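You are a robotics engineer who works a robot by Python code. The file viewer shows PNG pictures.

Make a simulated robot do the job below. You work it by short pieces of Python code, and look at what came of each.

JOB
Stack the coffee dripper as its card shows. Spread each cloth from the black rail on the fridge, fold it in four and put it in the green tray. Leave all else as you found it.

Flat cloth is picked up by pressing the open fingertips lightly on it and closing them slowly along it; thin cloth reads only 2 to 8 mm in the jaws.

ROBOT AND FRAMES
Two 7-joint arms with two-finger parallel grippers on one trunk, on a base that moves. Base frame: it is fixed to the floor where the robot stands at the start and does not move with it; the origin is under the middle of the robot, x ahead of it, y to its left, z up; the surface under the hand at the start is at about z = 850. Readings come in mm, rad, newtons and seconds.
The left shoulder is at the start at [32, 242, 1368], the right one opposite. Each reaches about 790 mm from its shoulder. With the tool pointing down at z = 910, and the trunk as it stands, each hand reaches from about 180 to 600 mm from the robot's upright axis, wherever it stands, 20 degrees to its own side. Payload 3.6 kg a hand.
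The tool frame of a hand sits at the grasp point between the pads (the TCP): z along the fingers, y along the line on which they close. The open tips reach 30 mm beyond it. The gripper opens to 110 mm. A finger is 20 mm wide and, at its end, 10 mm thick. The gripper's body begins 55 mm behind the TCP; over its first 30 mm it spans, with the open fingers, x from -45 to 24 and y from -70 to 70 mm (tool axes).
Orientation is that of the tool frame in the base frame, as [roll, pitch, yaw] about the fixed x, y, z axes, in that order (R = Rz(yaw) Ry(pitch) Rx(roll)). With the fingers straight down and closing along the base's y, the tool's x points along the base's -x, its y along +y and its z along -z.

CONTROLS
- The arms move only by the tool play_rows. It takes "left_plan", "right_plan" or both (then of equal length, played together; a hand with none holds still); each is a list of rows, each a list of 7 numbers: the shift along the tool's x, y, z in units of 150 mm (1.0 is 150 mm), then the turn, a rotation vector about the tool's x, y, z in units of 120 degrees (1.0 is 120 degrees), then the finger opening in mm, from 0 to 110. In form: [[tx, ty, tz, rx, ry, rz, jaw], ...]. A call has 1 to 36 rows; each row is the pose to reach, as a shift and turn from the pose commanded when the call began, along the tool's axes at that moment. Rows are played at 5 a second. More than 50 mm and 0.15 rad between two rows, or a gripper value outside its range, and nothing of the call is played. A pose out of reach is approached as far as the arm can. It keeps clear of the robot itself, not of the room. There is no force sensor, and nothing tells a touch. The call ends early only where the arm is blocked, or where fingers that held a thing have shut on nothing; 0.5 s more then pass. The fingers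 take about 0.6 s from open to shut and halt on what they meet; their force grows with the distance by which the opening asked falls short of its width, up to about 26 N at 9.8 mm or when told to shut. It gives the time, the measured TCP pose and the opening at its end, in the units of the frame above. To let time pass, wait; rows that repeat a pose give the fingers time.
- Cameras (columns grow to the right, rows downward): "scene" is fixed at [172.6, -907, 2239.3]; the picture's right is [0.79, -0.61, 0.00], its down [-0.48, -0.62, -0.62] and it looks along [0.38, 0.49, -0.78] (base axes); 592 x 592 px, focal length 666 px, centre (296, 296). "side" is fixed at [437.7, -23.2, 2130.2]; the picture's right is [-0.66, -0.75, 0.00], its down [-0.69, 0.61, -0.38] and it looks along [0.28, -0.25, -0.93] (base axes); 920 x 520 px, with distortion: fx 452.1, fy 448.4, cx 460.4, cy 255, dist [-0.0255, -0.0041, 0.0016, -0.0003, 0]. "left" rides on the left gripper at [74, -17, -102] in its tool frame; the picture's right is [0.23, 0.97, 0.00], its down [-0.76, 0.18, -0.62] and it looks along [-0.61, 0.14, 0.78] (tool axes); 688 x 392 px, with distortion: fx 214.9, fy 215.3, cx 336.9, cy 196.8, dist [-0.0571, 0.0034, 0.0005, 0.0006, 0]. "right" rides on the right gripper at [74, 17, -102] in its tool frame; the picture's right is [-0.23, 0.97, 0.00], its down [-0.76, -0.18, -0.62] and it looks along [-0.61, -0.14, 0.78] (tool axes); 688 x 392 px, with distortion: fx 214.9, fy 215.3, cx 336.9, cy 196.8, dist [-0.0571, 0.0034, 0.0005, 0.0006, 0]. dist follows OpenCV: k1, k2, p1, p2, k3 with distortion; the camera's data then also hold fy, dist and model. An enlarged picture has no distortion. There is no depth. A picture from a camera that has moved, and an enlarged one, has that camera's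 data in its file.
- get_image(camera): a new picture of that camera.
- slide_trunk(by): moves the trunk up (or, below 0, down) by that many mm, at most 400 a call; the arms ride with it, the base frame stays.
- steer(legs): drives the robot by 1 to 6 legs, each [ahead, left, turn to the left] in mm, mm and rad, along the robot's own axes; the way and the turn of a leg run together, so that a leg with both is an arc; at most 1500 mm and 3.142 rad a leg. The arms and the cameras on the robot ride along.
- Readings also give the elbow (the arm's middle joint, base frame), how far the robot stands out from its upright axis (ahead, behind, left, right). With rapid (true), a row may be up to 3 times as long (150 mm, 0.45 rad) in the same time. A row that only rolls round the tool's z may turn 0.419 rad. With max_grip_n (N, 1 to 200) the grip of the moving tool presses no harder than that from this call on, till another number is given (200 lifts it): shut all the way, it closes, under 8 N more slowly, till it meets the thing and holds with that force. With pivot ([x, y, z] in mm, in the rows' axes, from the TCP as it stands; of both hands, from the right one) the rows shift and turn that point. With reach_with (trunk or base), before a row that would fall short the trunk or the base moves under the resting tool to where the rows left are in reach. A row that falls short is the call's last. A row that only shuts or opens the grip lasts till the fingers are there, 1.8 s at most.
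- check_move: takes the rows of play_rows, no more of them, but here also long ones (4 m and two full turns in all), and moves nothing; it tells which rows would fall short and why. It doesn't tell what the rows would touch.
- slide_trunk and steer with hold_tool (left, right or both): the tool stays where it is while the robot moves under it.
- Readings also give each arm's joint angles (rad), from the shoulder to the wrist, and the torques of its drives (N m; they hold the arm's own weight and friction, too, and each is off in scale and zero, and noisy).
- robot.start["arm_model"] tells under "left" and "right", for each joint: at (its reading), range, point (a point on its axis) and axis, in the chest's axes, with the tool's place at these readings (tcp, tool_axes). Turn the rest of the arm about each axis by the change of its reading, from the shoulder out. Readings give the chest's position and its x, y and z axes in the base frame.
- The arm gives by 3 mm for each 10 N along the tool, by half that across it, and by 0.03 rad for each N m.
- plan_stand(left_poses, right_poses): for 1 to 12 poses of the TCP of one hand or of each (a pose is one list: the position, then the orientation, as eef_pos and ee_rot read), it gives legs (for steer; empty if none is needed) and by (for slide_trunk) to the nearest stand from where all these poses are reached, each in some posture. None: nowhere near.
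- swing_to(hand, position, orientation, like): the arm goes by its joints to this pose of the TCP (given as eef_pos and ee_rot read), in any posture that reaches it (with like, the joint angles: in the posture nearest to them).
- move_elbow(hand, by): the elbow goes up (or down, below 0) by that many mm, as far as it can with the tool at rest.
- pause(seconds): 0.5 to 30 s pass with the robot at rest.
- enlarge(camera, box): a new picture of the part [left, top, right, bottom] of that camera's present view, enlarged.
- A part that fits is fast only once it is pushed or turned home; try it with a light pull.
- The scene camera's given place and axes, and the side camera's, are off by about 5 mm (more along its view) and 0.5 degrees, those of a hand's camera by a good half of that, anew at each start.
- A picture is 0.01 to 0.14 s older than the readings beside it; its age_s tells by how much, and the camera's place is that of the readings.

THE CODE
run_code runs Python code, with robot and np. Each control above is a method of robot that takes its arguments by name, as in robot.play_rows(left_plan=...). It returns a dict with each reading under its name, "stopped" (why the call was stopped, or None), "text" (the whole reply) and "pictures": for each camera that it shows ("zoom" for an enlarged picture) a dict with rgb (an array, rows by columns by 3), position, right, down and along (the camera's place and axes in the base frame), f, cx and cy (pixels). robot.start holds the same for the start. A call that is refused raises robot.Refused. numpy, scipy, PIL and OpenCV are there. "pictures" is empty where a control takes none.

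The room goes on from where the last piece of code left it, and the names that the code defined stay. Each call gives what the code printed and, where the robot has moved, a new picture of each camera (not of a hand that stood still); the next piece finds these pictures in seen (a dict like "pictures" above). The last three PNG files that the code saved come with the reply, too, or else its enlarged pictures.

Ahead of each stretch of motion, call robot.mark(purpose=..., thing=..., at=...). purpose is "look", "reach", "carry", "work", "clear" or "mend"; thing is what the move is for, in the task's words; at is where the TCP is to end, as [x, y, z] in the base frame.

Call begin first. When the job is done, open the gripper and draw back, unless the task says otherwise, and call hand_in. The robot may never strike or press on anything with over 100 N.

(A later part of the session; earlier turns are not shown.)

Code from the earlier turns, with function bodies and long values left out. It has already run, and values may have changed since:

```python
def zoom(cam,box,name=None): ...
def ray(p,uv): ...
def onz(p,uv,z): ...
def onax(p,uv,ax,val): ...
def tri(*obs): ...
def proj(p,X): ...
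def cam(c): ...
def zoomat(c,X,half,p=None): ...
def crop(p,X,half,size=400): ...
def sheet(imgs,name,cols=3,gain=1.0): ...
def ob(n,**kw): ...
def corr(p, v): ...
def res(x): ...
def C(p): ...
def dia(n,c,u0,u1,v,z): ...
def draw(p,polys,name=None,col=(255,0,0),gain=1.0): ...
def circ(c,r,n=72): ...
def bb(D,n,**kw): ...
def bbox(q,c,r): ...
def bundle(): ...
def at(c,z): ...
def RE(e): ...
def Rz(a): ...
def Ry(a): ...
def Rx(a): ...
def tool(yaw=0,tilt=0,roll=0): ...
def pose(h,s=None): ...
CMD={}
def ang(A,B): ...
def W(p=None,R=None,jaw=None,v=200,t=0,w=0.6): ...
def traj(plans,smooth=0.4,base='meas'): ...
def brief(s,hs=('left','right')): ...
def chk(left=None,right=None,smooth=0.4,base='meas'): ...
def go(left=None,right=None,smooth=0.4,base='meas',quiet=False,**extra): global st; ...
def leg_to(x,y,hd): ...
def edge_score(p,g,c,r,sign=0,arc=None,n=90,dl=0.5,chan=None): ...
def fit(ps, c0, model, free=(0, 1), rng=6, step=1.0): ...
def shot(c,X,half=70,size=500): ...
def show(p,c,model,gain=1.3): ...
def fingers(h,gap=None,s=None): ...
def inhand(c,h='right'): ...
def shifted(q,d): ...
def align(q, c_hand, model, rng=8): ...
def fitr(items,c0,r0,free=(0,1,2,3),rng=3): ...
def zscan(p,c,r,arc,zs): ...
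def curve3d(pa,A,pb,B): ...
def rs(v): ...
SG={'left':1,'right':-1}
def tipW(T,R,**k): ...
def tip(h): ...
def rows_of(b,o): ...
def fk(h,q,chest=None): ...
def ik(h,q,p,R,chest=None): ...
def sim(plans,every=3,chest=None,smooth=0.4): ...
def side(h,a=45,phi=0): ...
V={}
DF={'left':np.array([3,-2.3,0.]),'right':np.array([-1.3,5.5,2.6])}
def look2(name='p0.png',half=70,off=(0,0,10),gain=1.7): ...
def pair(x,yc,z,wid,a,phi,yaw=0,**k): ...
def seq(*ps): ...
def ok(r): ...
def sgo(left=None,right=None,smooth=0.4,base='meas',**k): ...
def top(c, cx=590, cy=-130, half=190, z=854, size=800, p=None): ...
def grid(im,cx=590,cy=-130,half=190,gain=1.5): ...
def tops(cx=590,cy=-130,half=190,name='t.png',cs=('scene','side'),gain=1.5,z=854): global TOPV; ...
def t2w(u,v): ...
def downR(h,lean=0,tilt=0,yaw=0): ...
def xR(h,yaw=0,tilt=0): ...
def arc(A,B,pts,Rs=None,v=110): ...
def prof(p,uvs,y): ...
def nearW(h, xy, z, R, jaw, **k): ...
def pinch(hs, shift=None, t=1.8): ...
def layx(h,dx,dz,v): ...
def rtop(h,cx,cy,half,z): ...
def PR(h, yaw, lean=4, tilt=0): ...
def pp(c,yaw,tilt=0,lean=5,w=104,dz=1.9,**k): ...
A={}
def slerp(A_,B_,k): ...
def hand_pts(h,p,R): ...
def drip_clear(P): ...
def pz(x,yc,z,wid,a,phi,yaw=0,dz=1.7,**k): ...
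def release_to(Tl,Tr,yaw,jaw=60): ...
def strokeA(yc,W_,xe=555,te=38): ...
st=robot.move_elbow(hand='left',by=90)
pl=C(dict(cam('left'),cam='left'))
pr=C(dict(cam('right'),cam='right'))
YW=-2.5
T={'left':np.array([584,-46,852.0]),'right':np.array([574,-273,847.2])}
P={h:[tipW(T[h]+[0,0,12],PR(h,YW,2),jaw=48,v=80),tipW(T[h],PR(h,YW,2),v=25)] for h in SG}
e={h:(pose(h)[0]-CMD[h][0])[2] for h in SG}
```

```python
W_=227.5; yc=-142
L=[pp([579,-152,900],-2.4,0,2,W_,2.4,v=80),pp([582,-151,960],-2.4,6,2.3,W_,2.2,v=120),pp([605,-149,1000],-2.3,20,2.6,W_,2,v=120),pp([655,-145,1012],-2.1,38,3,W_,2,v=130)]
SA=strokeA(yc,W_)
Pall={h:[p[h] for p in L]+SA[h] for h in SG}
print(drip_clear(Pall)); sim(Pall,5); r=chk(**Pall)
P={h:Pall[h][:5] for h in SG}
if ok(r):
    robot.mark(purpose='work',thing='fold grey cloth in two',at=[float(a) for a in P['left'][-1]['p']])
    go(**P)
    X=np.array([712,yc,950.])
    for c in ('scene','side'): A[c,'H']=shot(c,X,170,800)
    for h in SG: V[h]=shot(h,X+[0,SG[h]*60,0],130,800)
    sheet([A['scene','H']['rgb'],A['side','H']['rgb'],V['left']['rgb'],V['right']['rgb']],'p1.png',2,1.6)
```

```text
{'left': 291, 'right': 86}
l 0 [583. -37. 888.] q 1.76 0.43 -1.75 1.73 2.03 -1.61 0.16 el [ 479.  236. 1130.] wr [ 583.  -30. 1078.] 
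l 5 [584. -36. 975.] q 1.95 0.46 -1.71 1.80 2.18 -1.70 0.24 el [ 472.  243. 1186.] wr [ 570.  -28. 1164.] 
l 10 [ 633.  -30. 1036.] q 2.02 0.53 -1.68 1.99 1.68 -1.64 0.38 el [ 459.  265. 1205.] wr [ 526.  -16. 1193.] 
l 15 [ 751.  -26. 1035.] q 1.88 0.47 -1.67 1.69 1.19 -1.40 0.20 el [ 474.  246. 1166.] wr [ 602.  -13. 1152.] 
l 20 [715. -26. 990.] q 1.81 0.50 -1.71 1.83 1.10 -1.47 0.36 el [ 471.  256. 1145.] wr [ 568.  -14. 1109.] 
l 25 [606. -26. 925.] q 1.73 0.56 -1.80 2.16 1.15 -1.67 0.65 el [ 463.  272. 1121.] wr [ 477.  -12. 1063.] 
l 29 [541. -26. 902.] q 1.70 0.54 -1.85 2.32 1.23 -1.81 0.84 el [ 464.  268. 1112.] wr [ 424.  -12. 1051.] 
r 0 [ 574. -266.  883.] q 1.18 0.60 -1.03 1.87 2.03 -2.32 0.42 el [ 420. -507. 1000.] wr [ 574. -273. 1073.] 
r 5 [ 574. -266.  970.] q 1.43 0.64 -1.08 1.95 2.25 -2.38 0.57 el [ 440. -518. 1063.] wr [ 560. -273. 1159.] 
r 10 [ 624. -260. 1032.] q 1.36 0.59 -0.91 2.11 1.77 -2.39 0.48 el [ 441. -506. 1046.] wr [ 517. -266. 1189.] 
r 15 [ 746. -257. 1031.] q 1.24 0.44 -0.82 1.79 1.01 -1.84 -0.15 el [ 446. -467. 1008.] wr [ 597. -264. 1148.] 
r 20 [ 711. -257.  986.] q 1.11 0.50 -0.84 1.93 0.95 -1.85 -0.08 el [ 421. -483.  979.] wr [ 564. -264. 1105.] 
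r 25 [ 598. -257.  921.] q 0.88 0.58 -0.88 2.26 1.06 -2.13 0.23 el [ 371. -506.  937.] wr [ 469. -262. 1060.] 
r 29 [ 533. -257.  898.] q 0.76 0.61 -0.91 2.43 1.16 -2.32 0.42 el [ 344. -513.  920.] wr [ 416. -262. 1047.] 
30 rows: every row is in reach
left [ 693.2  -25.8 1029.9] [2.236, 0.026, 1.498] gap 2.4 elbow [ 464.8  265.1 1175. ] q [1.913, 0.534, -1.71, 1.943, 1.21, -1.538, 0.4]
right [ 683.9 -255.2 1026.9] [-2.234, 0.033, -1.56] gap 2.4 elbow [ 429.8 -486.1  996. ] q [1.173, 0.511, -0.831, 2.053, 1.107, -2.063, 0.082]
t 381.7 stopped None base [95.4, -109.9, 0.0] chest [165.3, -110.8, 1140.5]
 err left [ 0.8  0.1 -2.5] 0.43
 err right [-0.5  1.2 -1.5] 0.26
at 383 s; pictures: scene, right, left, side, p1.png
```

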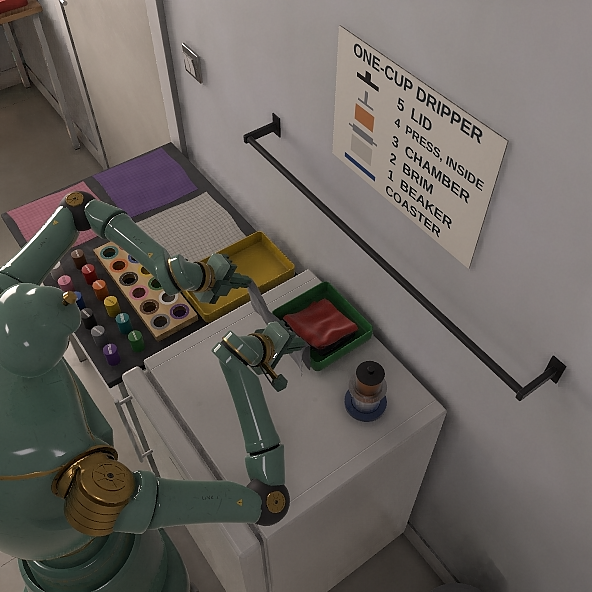

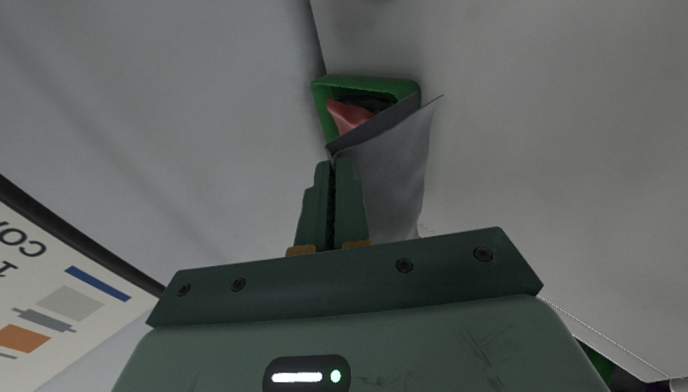

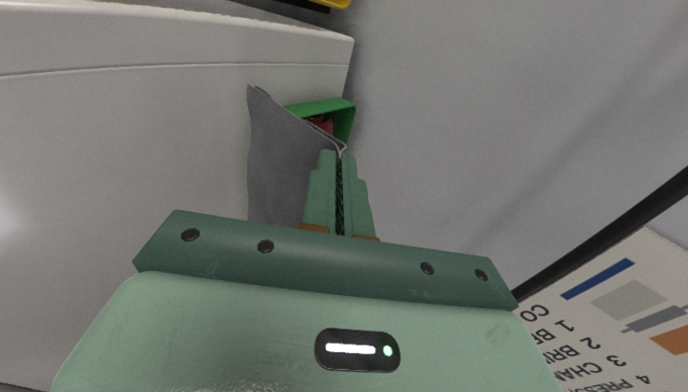

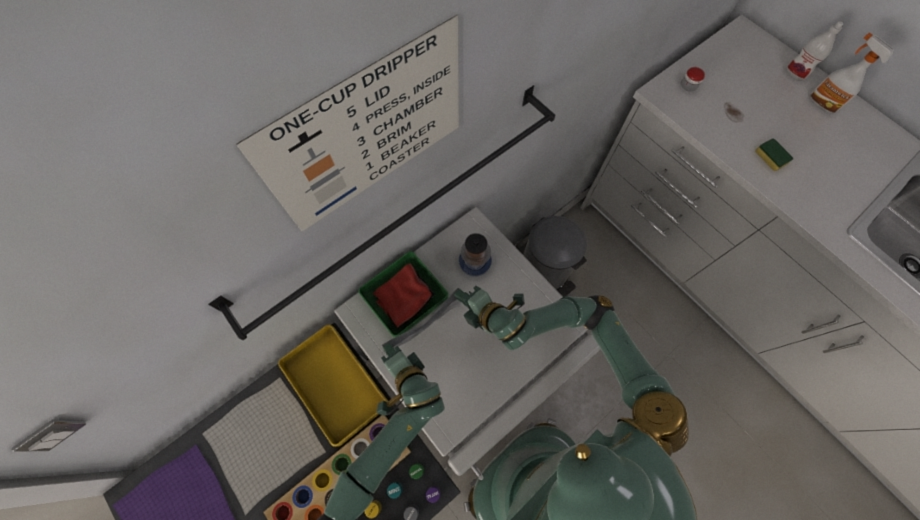

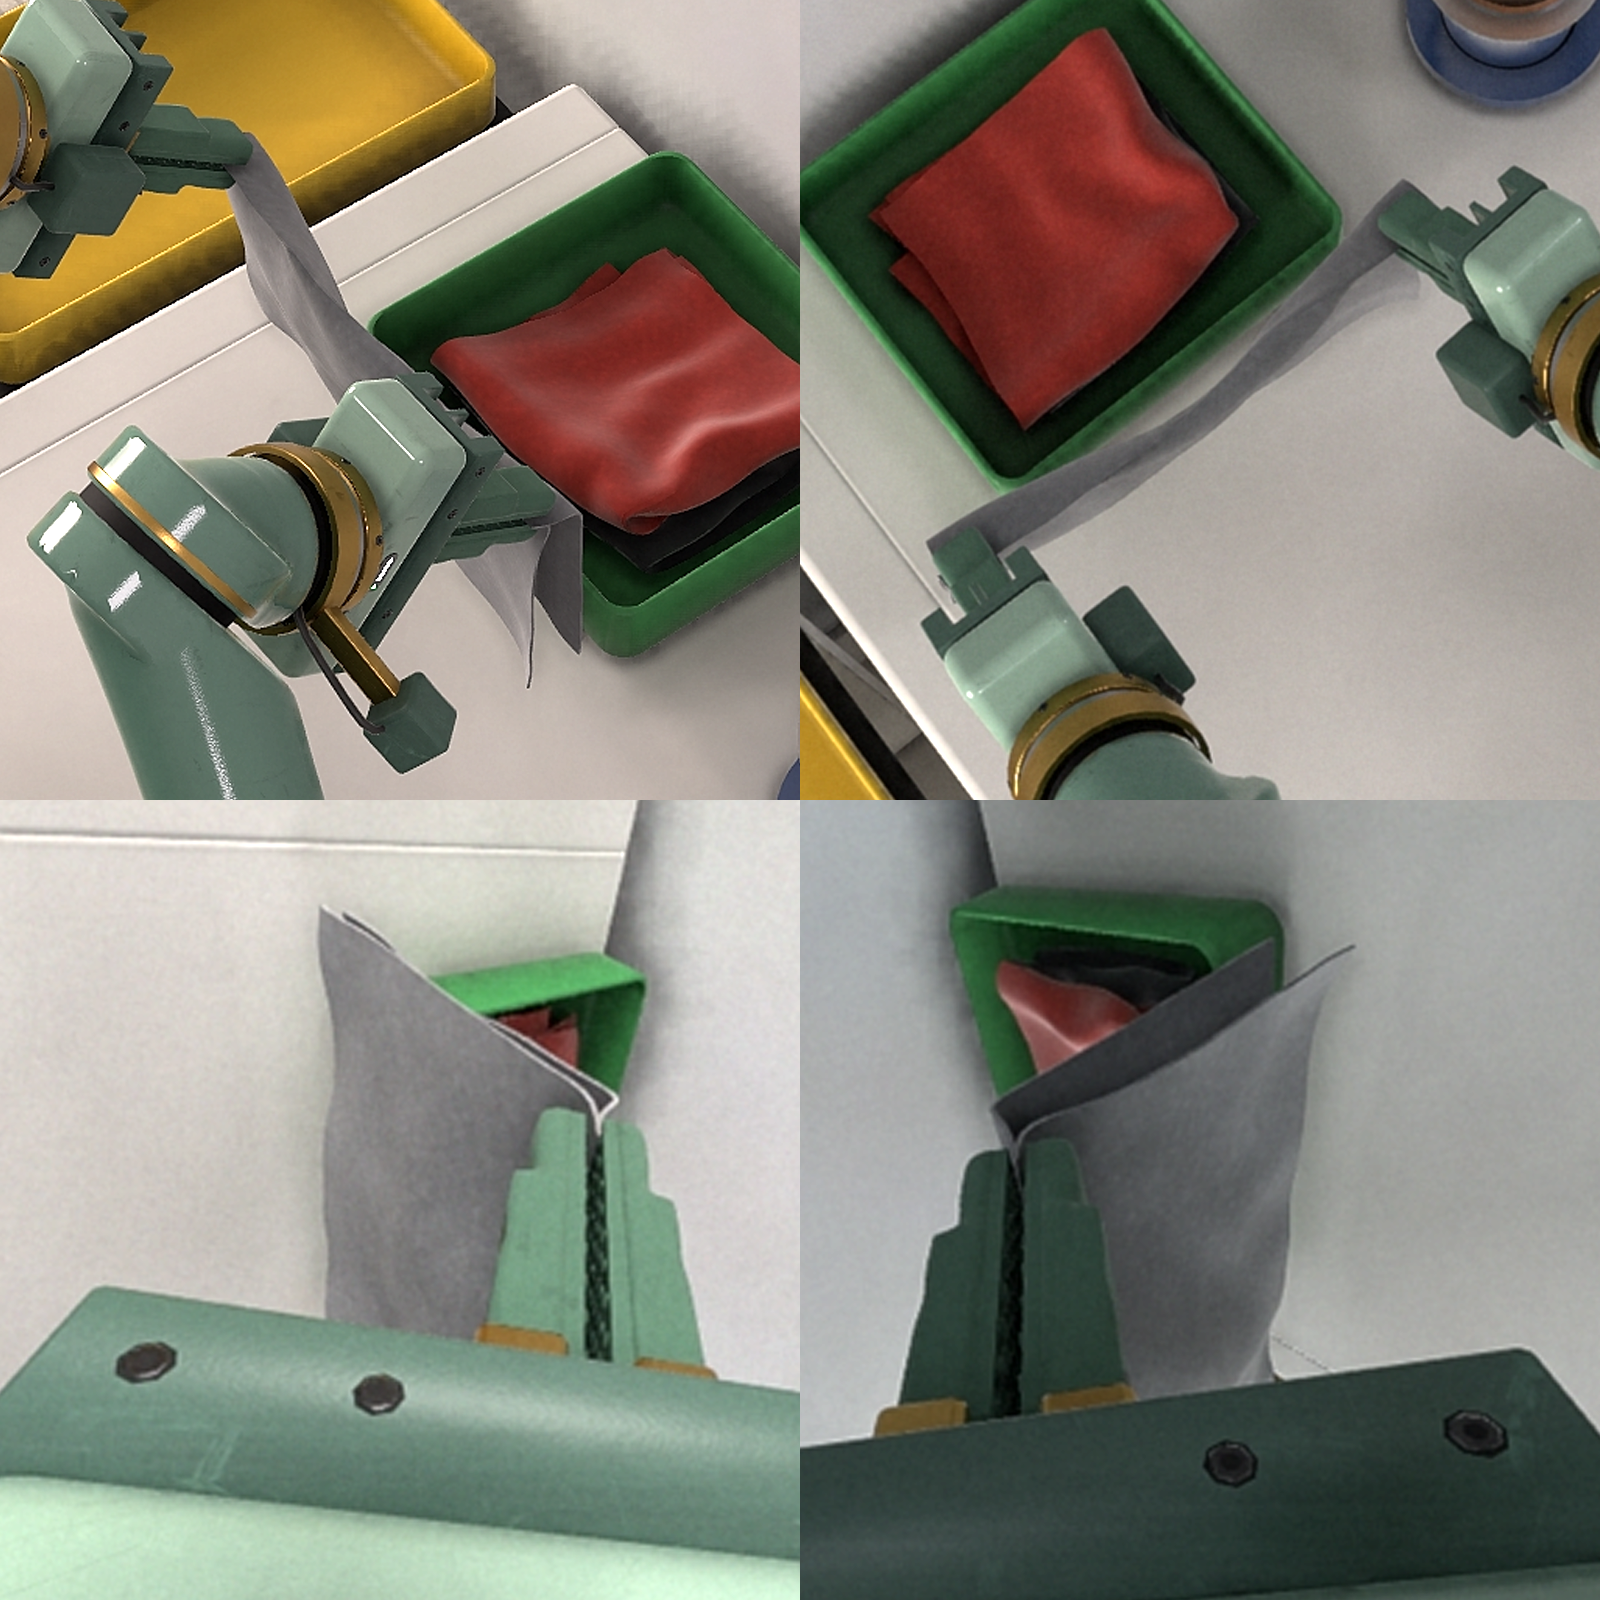

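```python
print(tri((shifted(A['scene','H'],DF['right']),(528,688)),(V['right'],(554,146))))
print(tri((shifted(A['scene','H'],DF['right']),(580,654)),(V['right'],(470,141))))
print(tri((shifted(A['scene','H'],DF['left']),(244,263)),(V['left'],(321,106))))
print(tip('left'),tip('right'))
```

```text
(array([ 701. , -265.5,  892.6]), array([1.5, 1.5]))
(array([ 730.2, -264.4,  889.6]), array([1.4, 1.4]))
(array([727.6,  -7.5, 906. ]), array([4.5, 4.5]))
[ 716.7  -28.  1011.4] [ 707.5 -254.3 1008.4]
at 383 s; pictures: none, as the robot has not moved
```

```python
def arm_clear(plans):
    tr=traj(plans); out={}
    for h in tr:
        q=st[h+'_joint angles']; m=1e9
        for p,R,j in tr[h][1]:
            q,ep,er,pts=ik(h,q,p,R,None)
            X=np.concatenate([np.linspace(pts[1],pts[3],8),np.linspace(pts[3],pts[5],8)])
            d=np.linalg.norm(np.maximum(np.maximum(np.array([365,-510,0])-X,X-np.array([960,700,857])),0),axis=1)
            m=min(m,d.min())
        out[h]=round(m)
    return out
P={h:SA[h][1:] for h in SG}
print(arm_clear(P)); sim(P,4)
```

```text
{'left': 194, 'right': 71}
l 0 [ 700.  -26. 1030.] q 1.91 0.53 -1.71 1.91 1.21 -1.52 0.38 el [ 466.  263. 1174.] wr [ 551.  -12. 1148.] 
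l 4 [ 769.  -26. 1022.] q 1.85 0.44 -1.69 1.61 1.14 -1.33 0.17 el [ 478.  238. 1160.] wr [ 618.  -14. 1137.] 
l 8 [697. -26. 979.] q 1.81 0.52 -1.74 1.90 1.11 -1.50 0.42 el [ 470.  260. 1145.] wr [ 552.  -14. 1101.] 
l 12 [608. -26. 926.] q 1.75 0.55 -1.81 2.16 1.15 -1.66 0.65 el [ 464.  271. 1125.] wr [ 478.  -12. 1064.] 
l 16 [541. -26. 902.] q 1.72 0.54 -1.86 2.33 1.22 -1.80 0.85 el [ 466.  267. 1115.] wr [ 424.  -12. 1051.] 
r 0 [ 691. -255. 1027.] q 1.18 0.51 -0.83 2.02 1.09 -2.03 0.05 el [ 432. -485.  997.] wr [ 542. -261. 1144.] 
r 4 [ 765. -257. 1018.] q 1.25 0.44 -0.85 1.71 0.95 -1.73 -0.21 el [ 447. -465. 1009.] wr [ 614. -264. 1133.] 
r 8 [ 693. -257.  975.] q 1.08 0.53 -0.87 1.99 0.97 -1.88 -0.02 el [ 414. -491.  975.] wr [ 547. -264. 1097.] 
r 12 [ 600. -257.  922.] q 0.90 0.60 -0.90 2.26 1.06 -2.12 0.24 el [ 374. -508.  942.] wr [ 470. -262. 1060.] 
r 16 [ 533. -257.  898.] q 0.78 0.63 -0.93 2.43 1.16 -2.31 0.44 el [ 347. -516.  925.] wr [ 416. -262. 1047.]
at 383 s; pictures: none, as the robot has not moved
```

```python
robot.mark(purpose='work',thing='fold grey cloth in two',at=[float(a) for a in P['left'][-1]['p']])
sgo(**P)
tops(620,-140,170,'t.png')
look2('p0.png',110,(50,0,-10),1.7)
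```

```text
17 rows: every row is in reach
left [540.3 -26.1 902. ] [2.473, 0.044, 1.499] gap 2.4 elbow [ 465.1  267.9 1114. ] q [1.717, 0.543, -1.859, 2.334, 1.22, -1.805, 0.852]
right [ 532.9 -256.   897.3] [-2.47, 0.042, -1.573] gap 2.4 elbow [ 348. -516.  925.] q [0.789, 0.627, -0.942, 2.436, 1.154, -2.304, 0.44]
t 386.8 stopped None base [95.4, -109.9, 0.0] chest [165.3, -110.6, 1139.8]
 err left [-0.3  0.   0.4] 0.4
 err right [ 0.4  0.6 -0.3] 0.44
at 387 s; pictures: scene, right, left, side, t.png, p0.png
```

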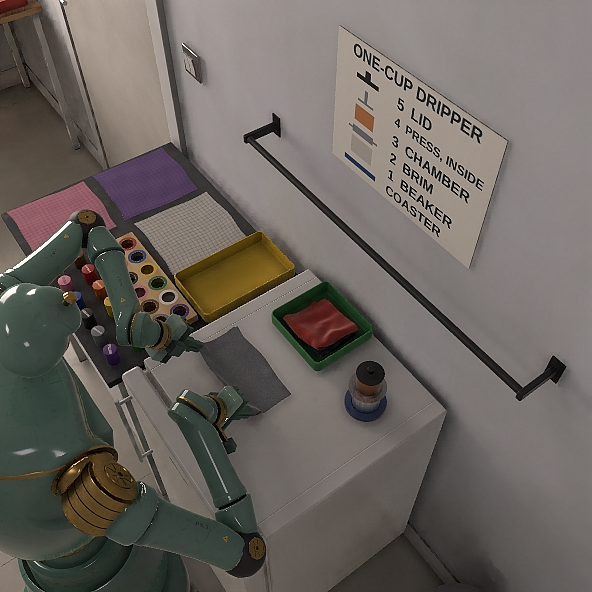

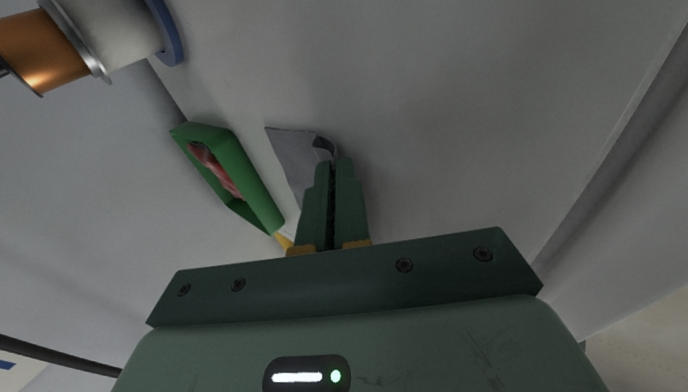

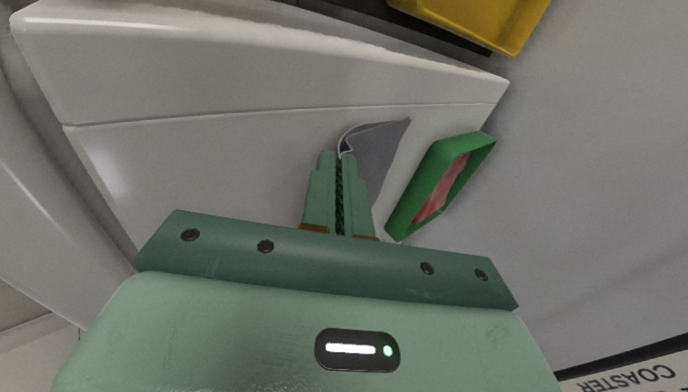

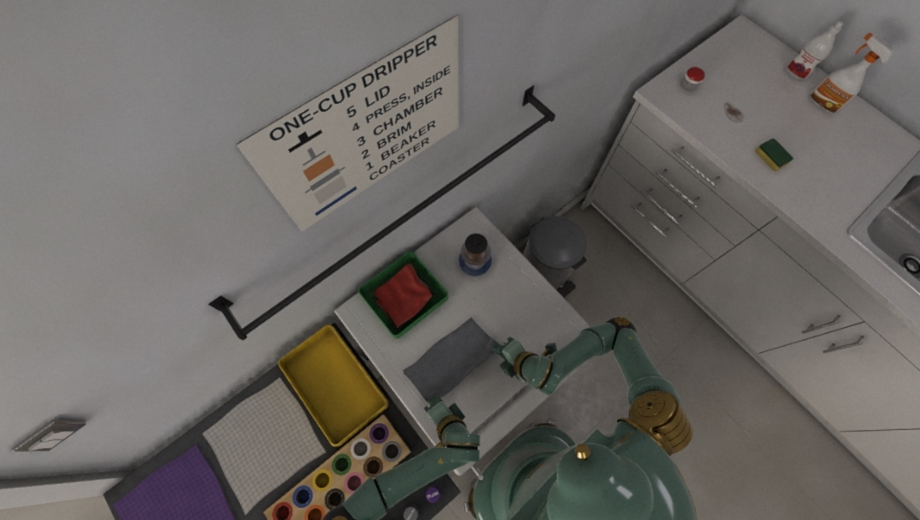

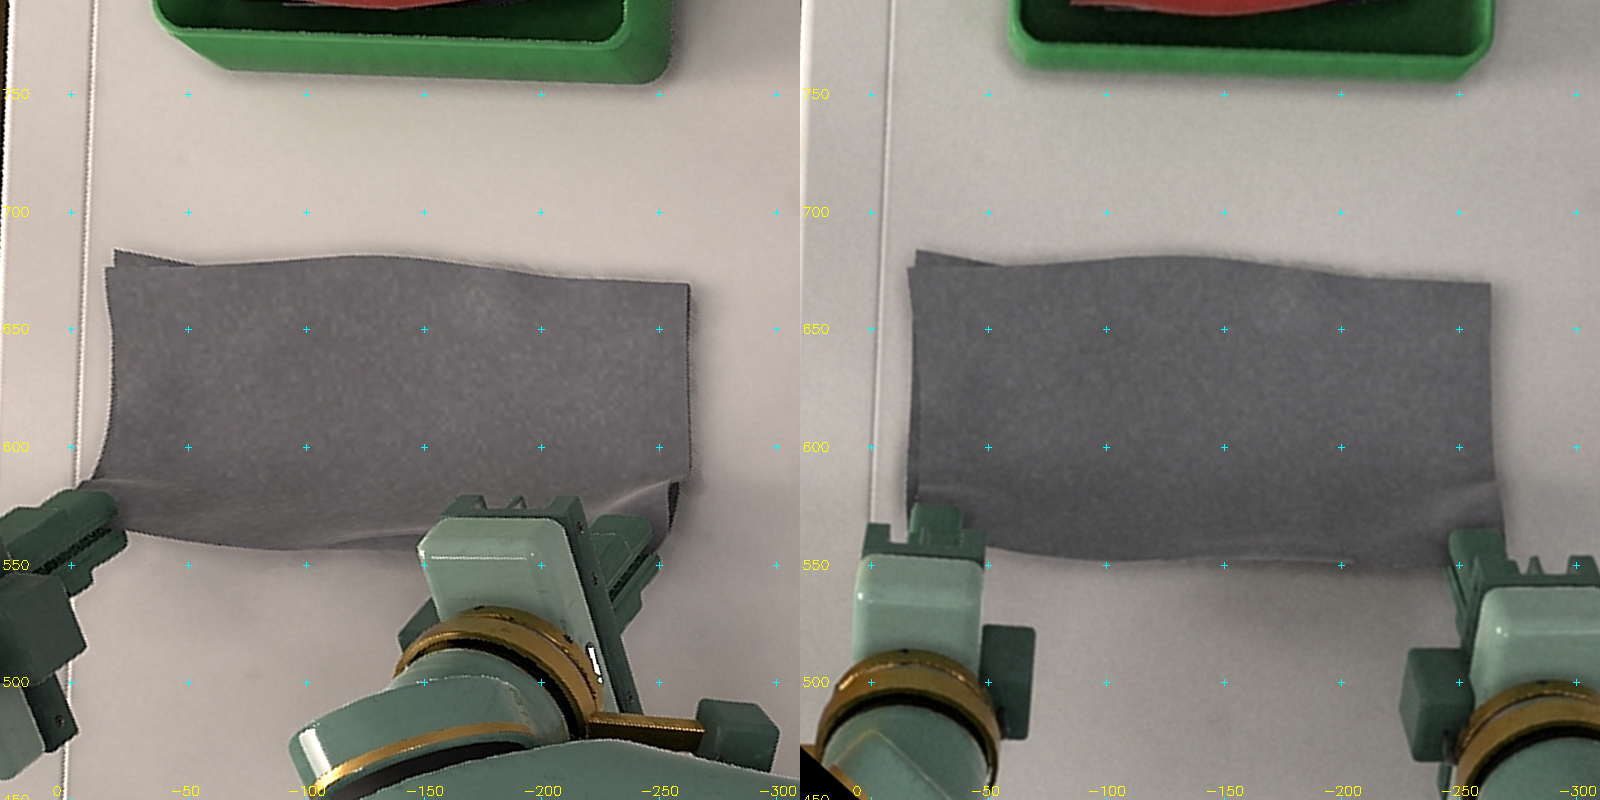

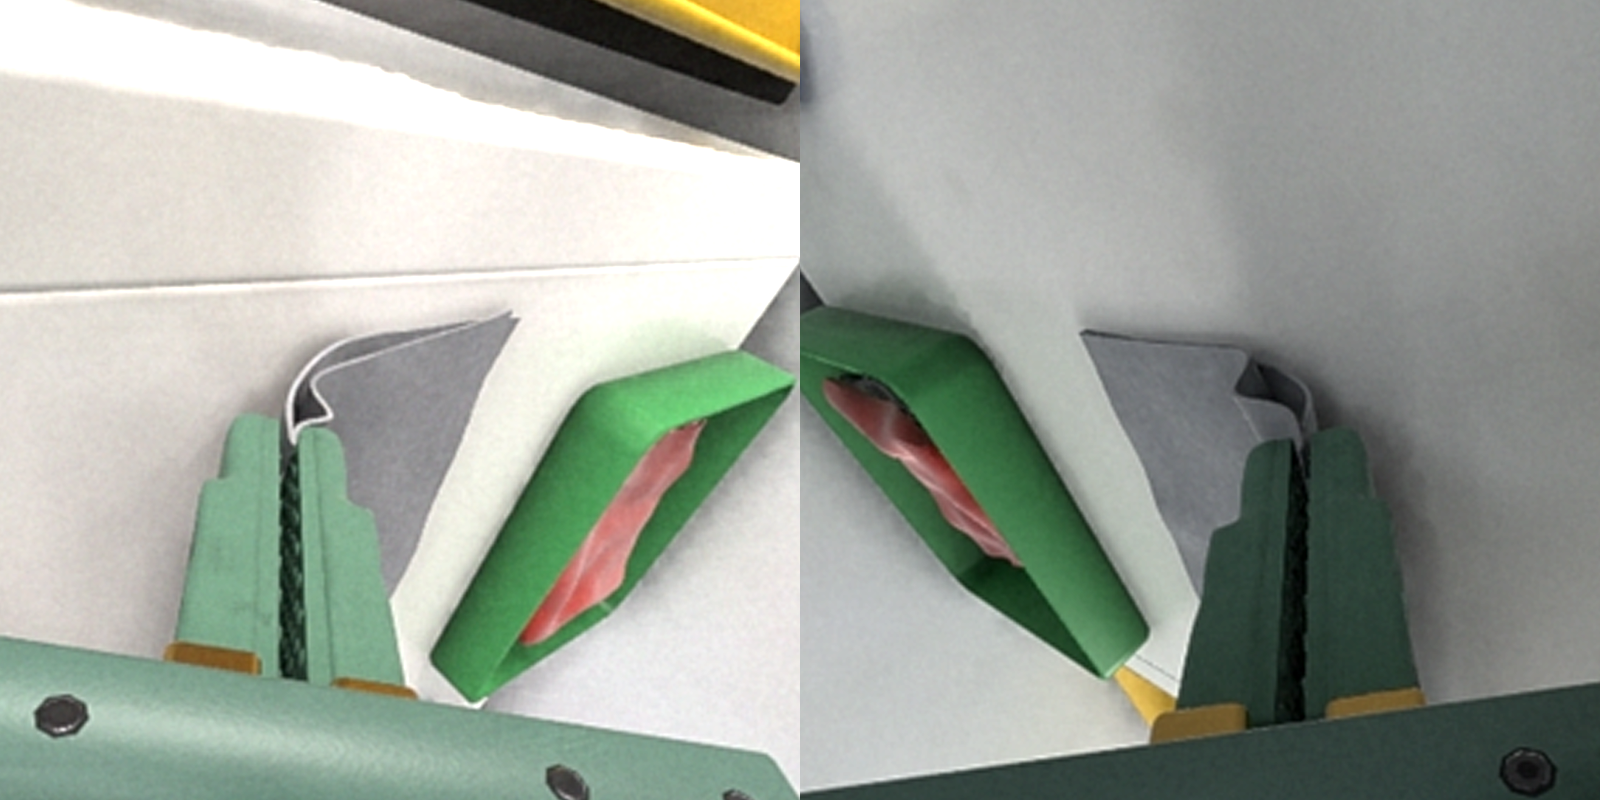

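```python
R1=[pp([550,yc,880],-2,37,3,W_,2,jaw=20,t=0.5),pp([530,yc,904],-2,27,3,W_+30,2,v=90),pp([540,yc,932],-6,15,3,W_+36,2,v=130,jaw=30),
    pp([578,-141,935],-45,5,3.5,195,2,jaw=56,v=170),pp([600,-140,915],-78,1,4,135,2,jaw=72,v=170),pp([607,-140,900],-92,0,4,112,2,jaw=78,v=110)]
P=seq(*R1); print(drip_clear(P),arm_clear(P)); sim(P,4); r=chk(**P)
```

```text
{'left': 163, 'right': 195} {'left': 195, 'right': 71}
l 0 [540. -26. 902.] q 1.72 0.54 -1.86 2.33 1.22 -1.80 0.85 el [ 465.  268. 1114.] wr [ 423.  -11. 1052.] 
l 4 [527. -16. 924.] q 1.80 0.59 -1.80 2.35 1.46 -1.75 0.77 el [ 460.  281. 1140.] wr [ 432.   -3. 1088.] 
l 8 [569. -22. 964.] q 1.87 0.58 -1.65 2.01 1.95 -1.66 0.11 el [ 460.  277. 1163.] wr [ 531.   -4. 1149.] 
l 12 [634. -61. 966.] q 1.79 0.36 -1.55 1.53 2.15 -1.78 -0.55 el [ 486.  214. 1146.] wr [ 625.  -41. 1155.] 
l 16 [ 660. -105.  954.] q 1.73 0.12 -1.49 1.17 2.21 -1.94 -1.05 el [ 497.  141. 1129.] wr [ 668.  -93. 1144.] 
l 20 [ 665. -140.  934.] q 1.68 -0.07 -1.45 0.92 2.17 -2.04 -1.49 el [ 493.   82. 1113.] wr [ 679. -140. 1123.] 
l 21 [ 665. -142.  932.] q 1.67 -0.08 -1.45 0.91 2.16 -2.04 -1.52 el [ 492.   79. 1112.] wr [ 678. -142. 1121.] 
r 0 [ 532. -256.  898.] q 0.79 0.63 -0.94 2.44 1.16 -2.30 0.44 el [ 348. -516.  925.] wr [ 415. -262. 1047.] 
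r 4 [ 518. -267.  920.] q 0.90 0.65 -0.88 2.46 1.61 -2.52 0.67 el [ 368. -523.  948.] wr [ 422. -273. 1084.] 
r 8 [ 516. -259.  960.] q 1.33 0.67 -1.06 2.29 2.19 -2.50 1.09 el [ 426. -525. 1038.] wr [ 472. -260. 1145.] 
r 12 [ 508. -217.  962.] q 1.51 0.55 -1.24 2.18 2.26 -2.38 1.57 el [ 458. -492. 1074.] wr [ 484. -214. 1151.] 
r 16 [ 522. -174.  950.] q 1.55 0.42 -1.33 2.02 2.19 -2.26 1.94 el [ 475. -454. 1081.] wr [ 507. -172. 1139.] 
r 20 [ 547. -140.  930.] q 1.55 0.32 -1.39 1.85 2.08 -2.15 2.24 el [ 484. -422. 1077.] wr [ 533. -140. 1119.] 
r 21 [ 549. -138.  928.] q 1.55 0.31 -1.39 1.83 2.07 -2.15 2.26 el [ 484. -419. 1076.] wr [ 536. -138. 1117.] 
22 rows: every row is in reach
at 387 s; pictures: scene, side
```

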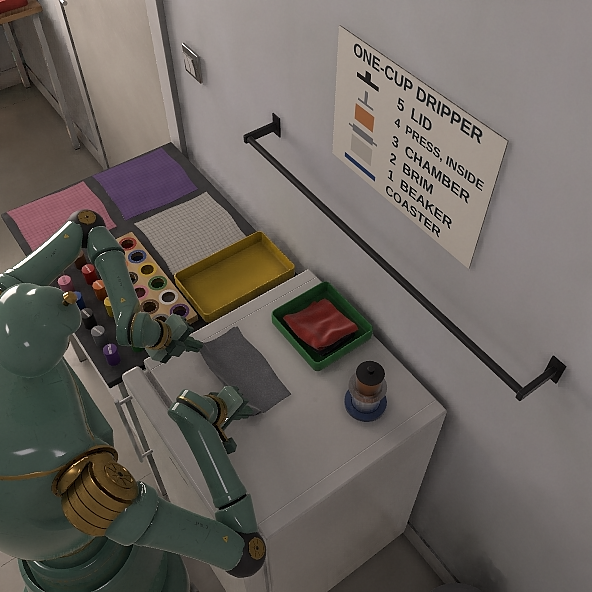

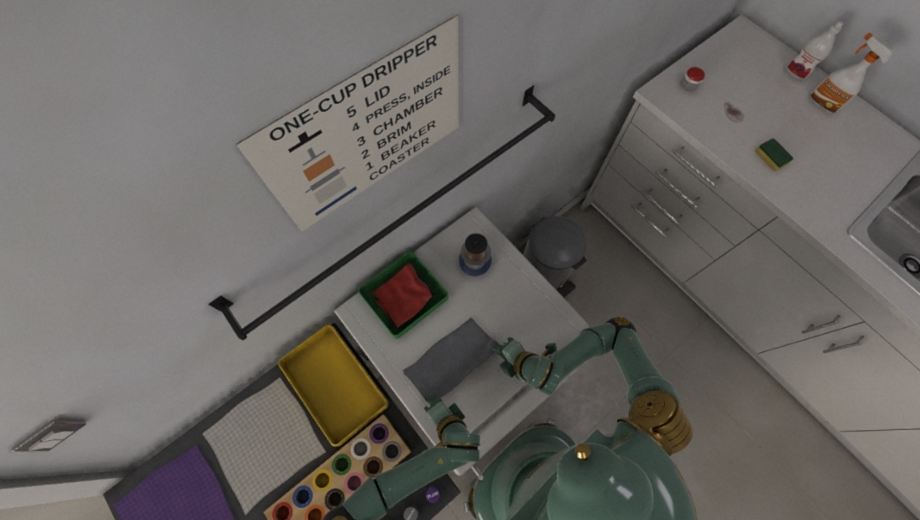

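```python
robot.mark(purpose='reach',thing='grey cloth, middle of its long edges',at=[float(a) for a in P['left'][-1]['p']])
go(**P)
tops(610,-140,160,'t2.png')
sheet([rtop('left',610,-140,160,856),rtop('right',610,-140,160,851.5)],'t.png',2)
print(tip('left'),tip('right'))
```

```text
left [ 665.1 -142.6  931.4] [3.138, 0.075, -0.035] gap 78.0 elbow [ 492.2   77.9 1109.9] q [1.662, -0.077, -1.422, 0.904, 2.149, -2.056, -1.511]
right [ 549.4 -138.1  927.8] [-3.14, 0.063, 3.103] gap 78.5 elbow [ 486.  -419.9 1087. ] q [1.587, 0.312, -1.433, 1.826, 2.073, -2.089, 2.234]
t 391.5 stopped None base [95.4, -109.9, 0.0] chest [165.0, -110.6, 1140.7]
 err left [ 0.  -0.6 -0.5] 0.36
 err right [ 0.5 -0.1 -0.1] 0.46
[ 662.8 -142.6  901.5] [ 551.3 -138.2  897.9]
at 392 s; pictures: scene, right, left, side, t2.png, t.png
```

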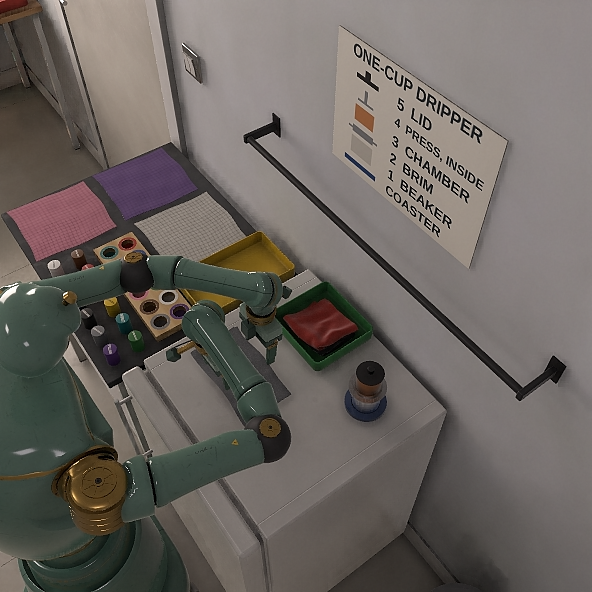

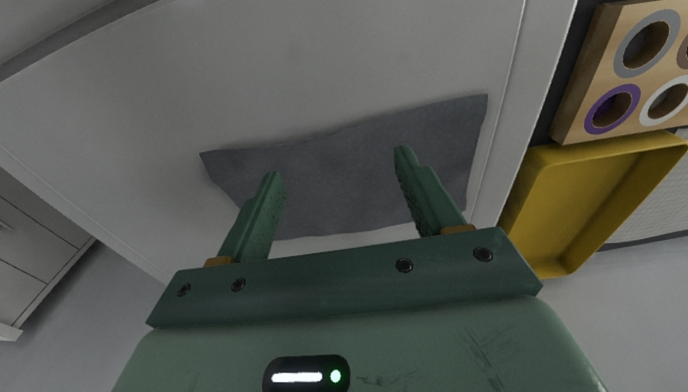

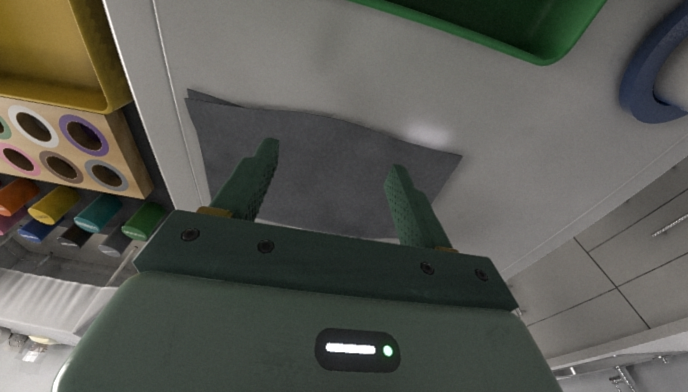

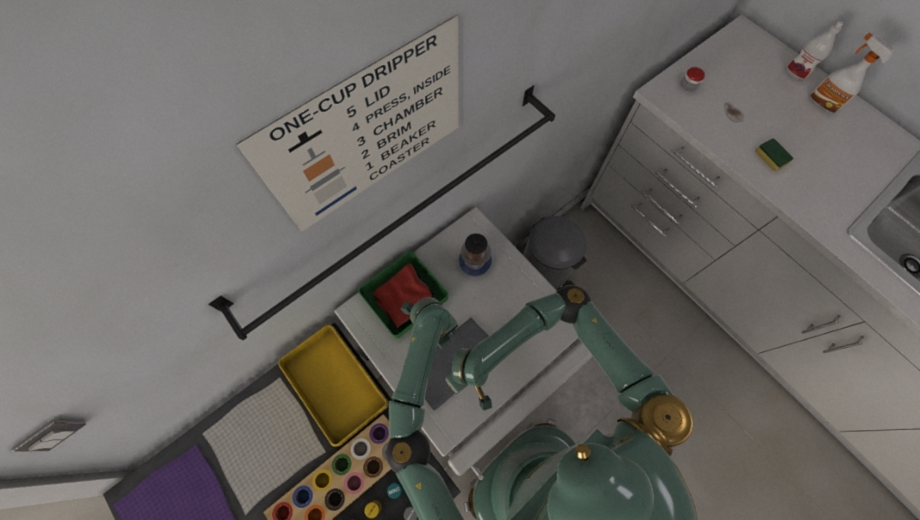

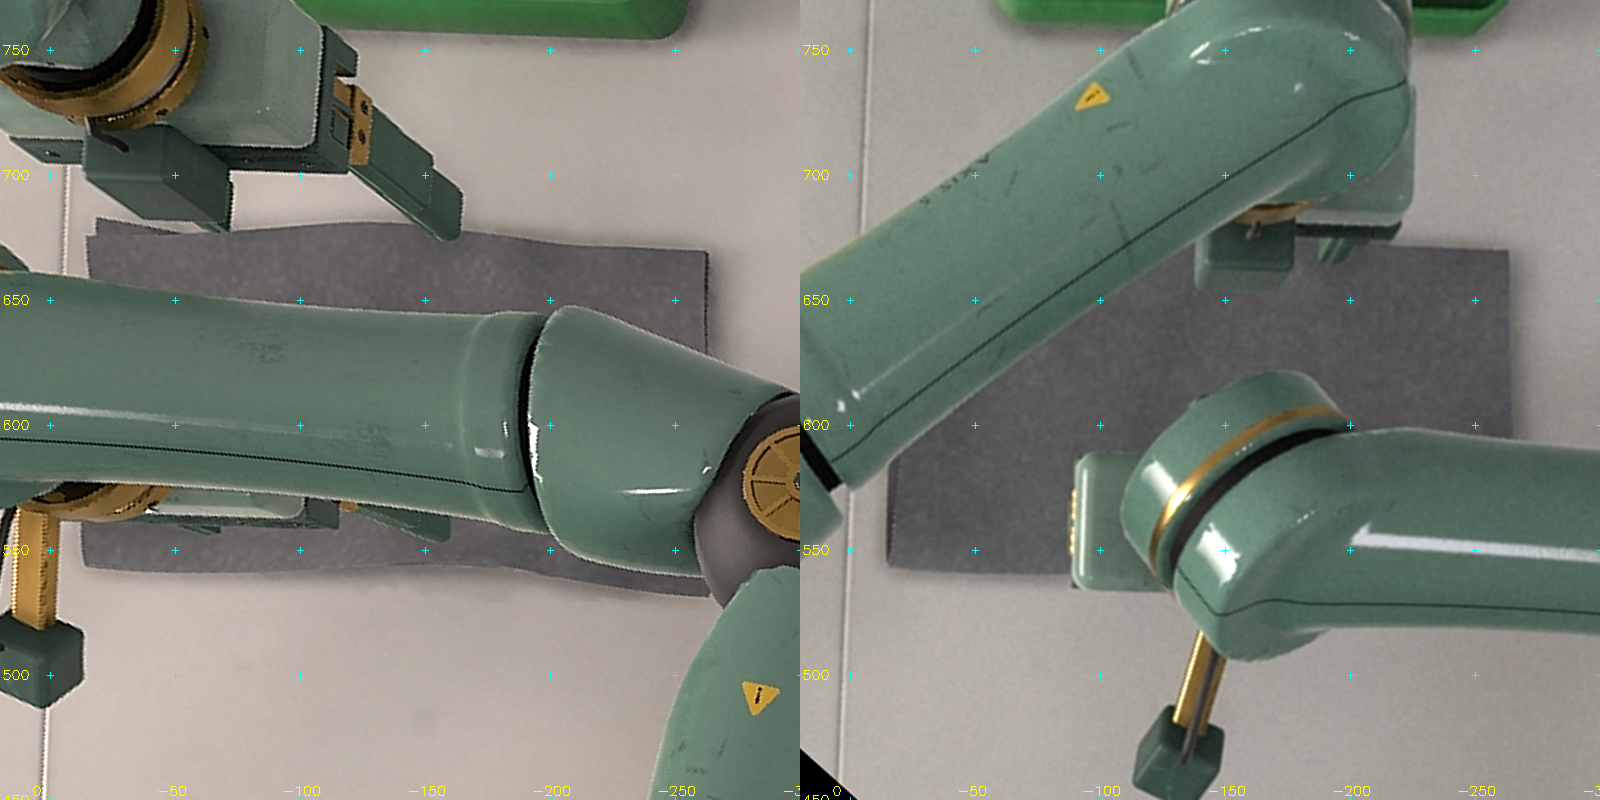

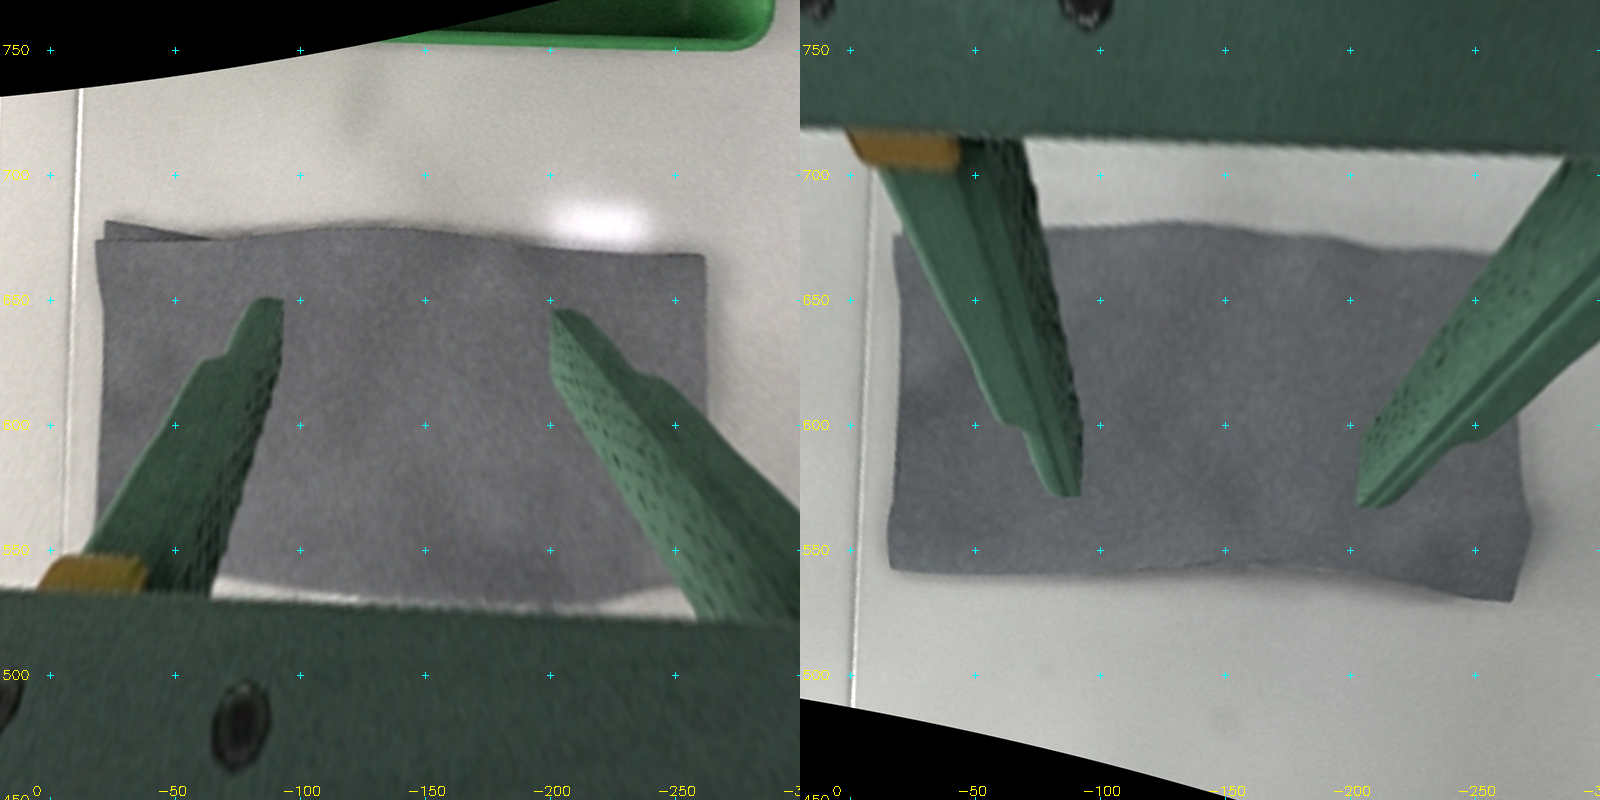

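```python
YW=-92
T={'left':np.array([655,-144.5,852.3]),'right':np.array([555,-143,848.0])}
P={h:[tipW(T[h]+[0,0,16],PR(h,YW,4),jaw=78,v=70),tipW(T[h],PR(h,YW,4),v=25)] for h in SG}
robot.mark(purpose='reach',thing='grey cloth, middle of its long edges',at=[float(a) for a in P['left'][-1]['p']])
sgo(**P)
e={h:(pose(h)[0]-CMD[h][0])[2] for h in SG}; print(e,tip('left'),tip('right'))
if all(1.6<v<4.5 for v in e.values()):
    robot.mark(purpose='work',thing='pinch grey cloth',at=[float(a) for a in CMD['left'][0]+[10,0,0]])
    go(**{h:[W(CMD[h][0]+[10.5,-0.3,0],jaw=0,t=1.8)] for h in SG},smooth=0,base='cmd')
look2('p0.png',80,(0,0,5),1.7)
sheet([rtop('left',620,-140,140,855.5),rtop('right',620,-140,140,851)],'t.png',2)
```

```text
8 rows: every row is in reach
left [ 657.9 -143.9  884.9] [-3.141, 0.068, -0.03] gap 78.0 elbow [ 488.    79.9 1081.9] q [1.573, -0.072, -1.44, 0.927, 2.032, -1.965, -1.541]
right [ 553.3 -142.7  880.2] [3.14, 0.07, 3.107] gap 78.2 elbow [ 476.8 -424.9 1052. ] q [1.468, 0.326, -1.447, 1.803, 1.911, -2.026, 2.154]
t 393.3 stopped None base [95.3, -109.8, 0.0] chest [164.2, -110.6, 1141.0]
 err left [0.8 0.7 2.7] 0.3
 err right [0.4 0.2 2.3] 0.09
{'left': np.float64(2.673078492205491), 'right': np.float64(2.2730784922052862)} [ 655.9 -143.8  855. ] [ 555.4 -142.7  850.3]
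left [ 667.4 -144.7  885.1] [-3.138, 0.068, -0.037] gap 4.8 elbow [ 487.1   69.1 1083. ] q [1.576, -0.108, -1.428, 0.84, 2.021, -1.969, -1.599]
right [ 564.  -143.8  879.9] [3.136, 0.074, 3.106] gap 4.1 elbow [ 476.2 -423.1 1046.9] q [1.452, 0.321, -1.417, 1.768, 1.904, -2.044, 2.122]
t 395.8 stopped None base [95.4, -109.8, 0.0] chest [164.4, -110.7, 1140.5]
 err left [-0.2  0.2  2.9] 0.27
 err right [ 0.6 -0.6  2. ] 0.4
at 396 s; pictures: scene, right, left, side, p0.png, t.png
```

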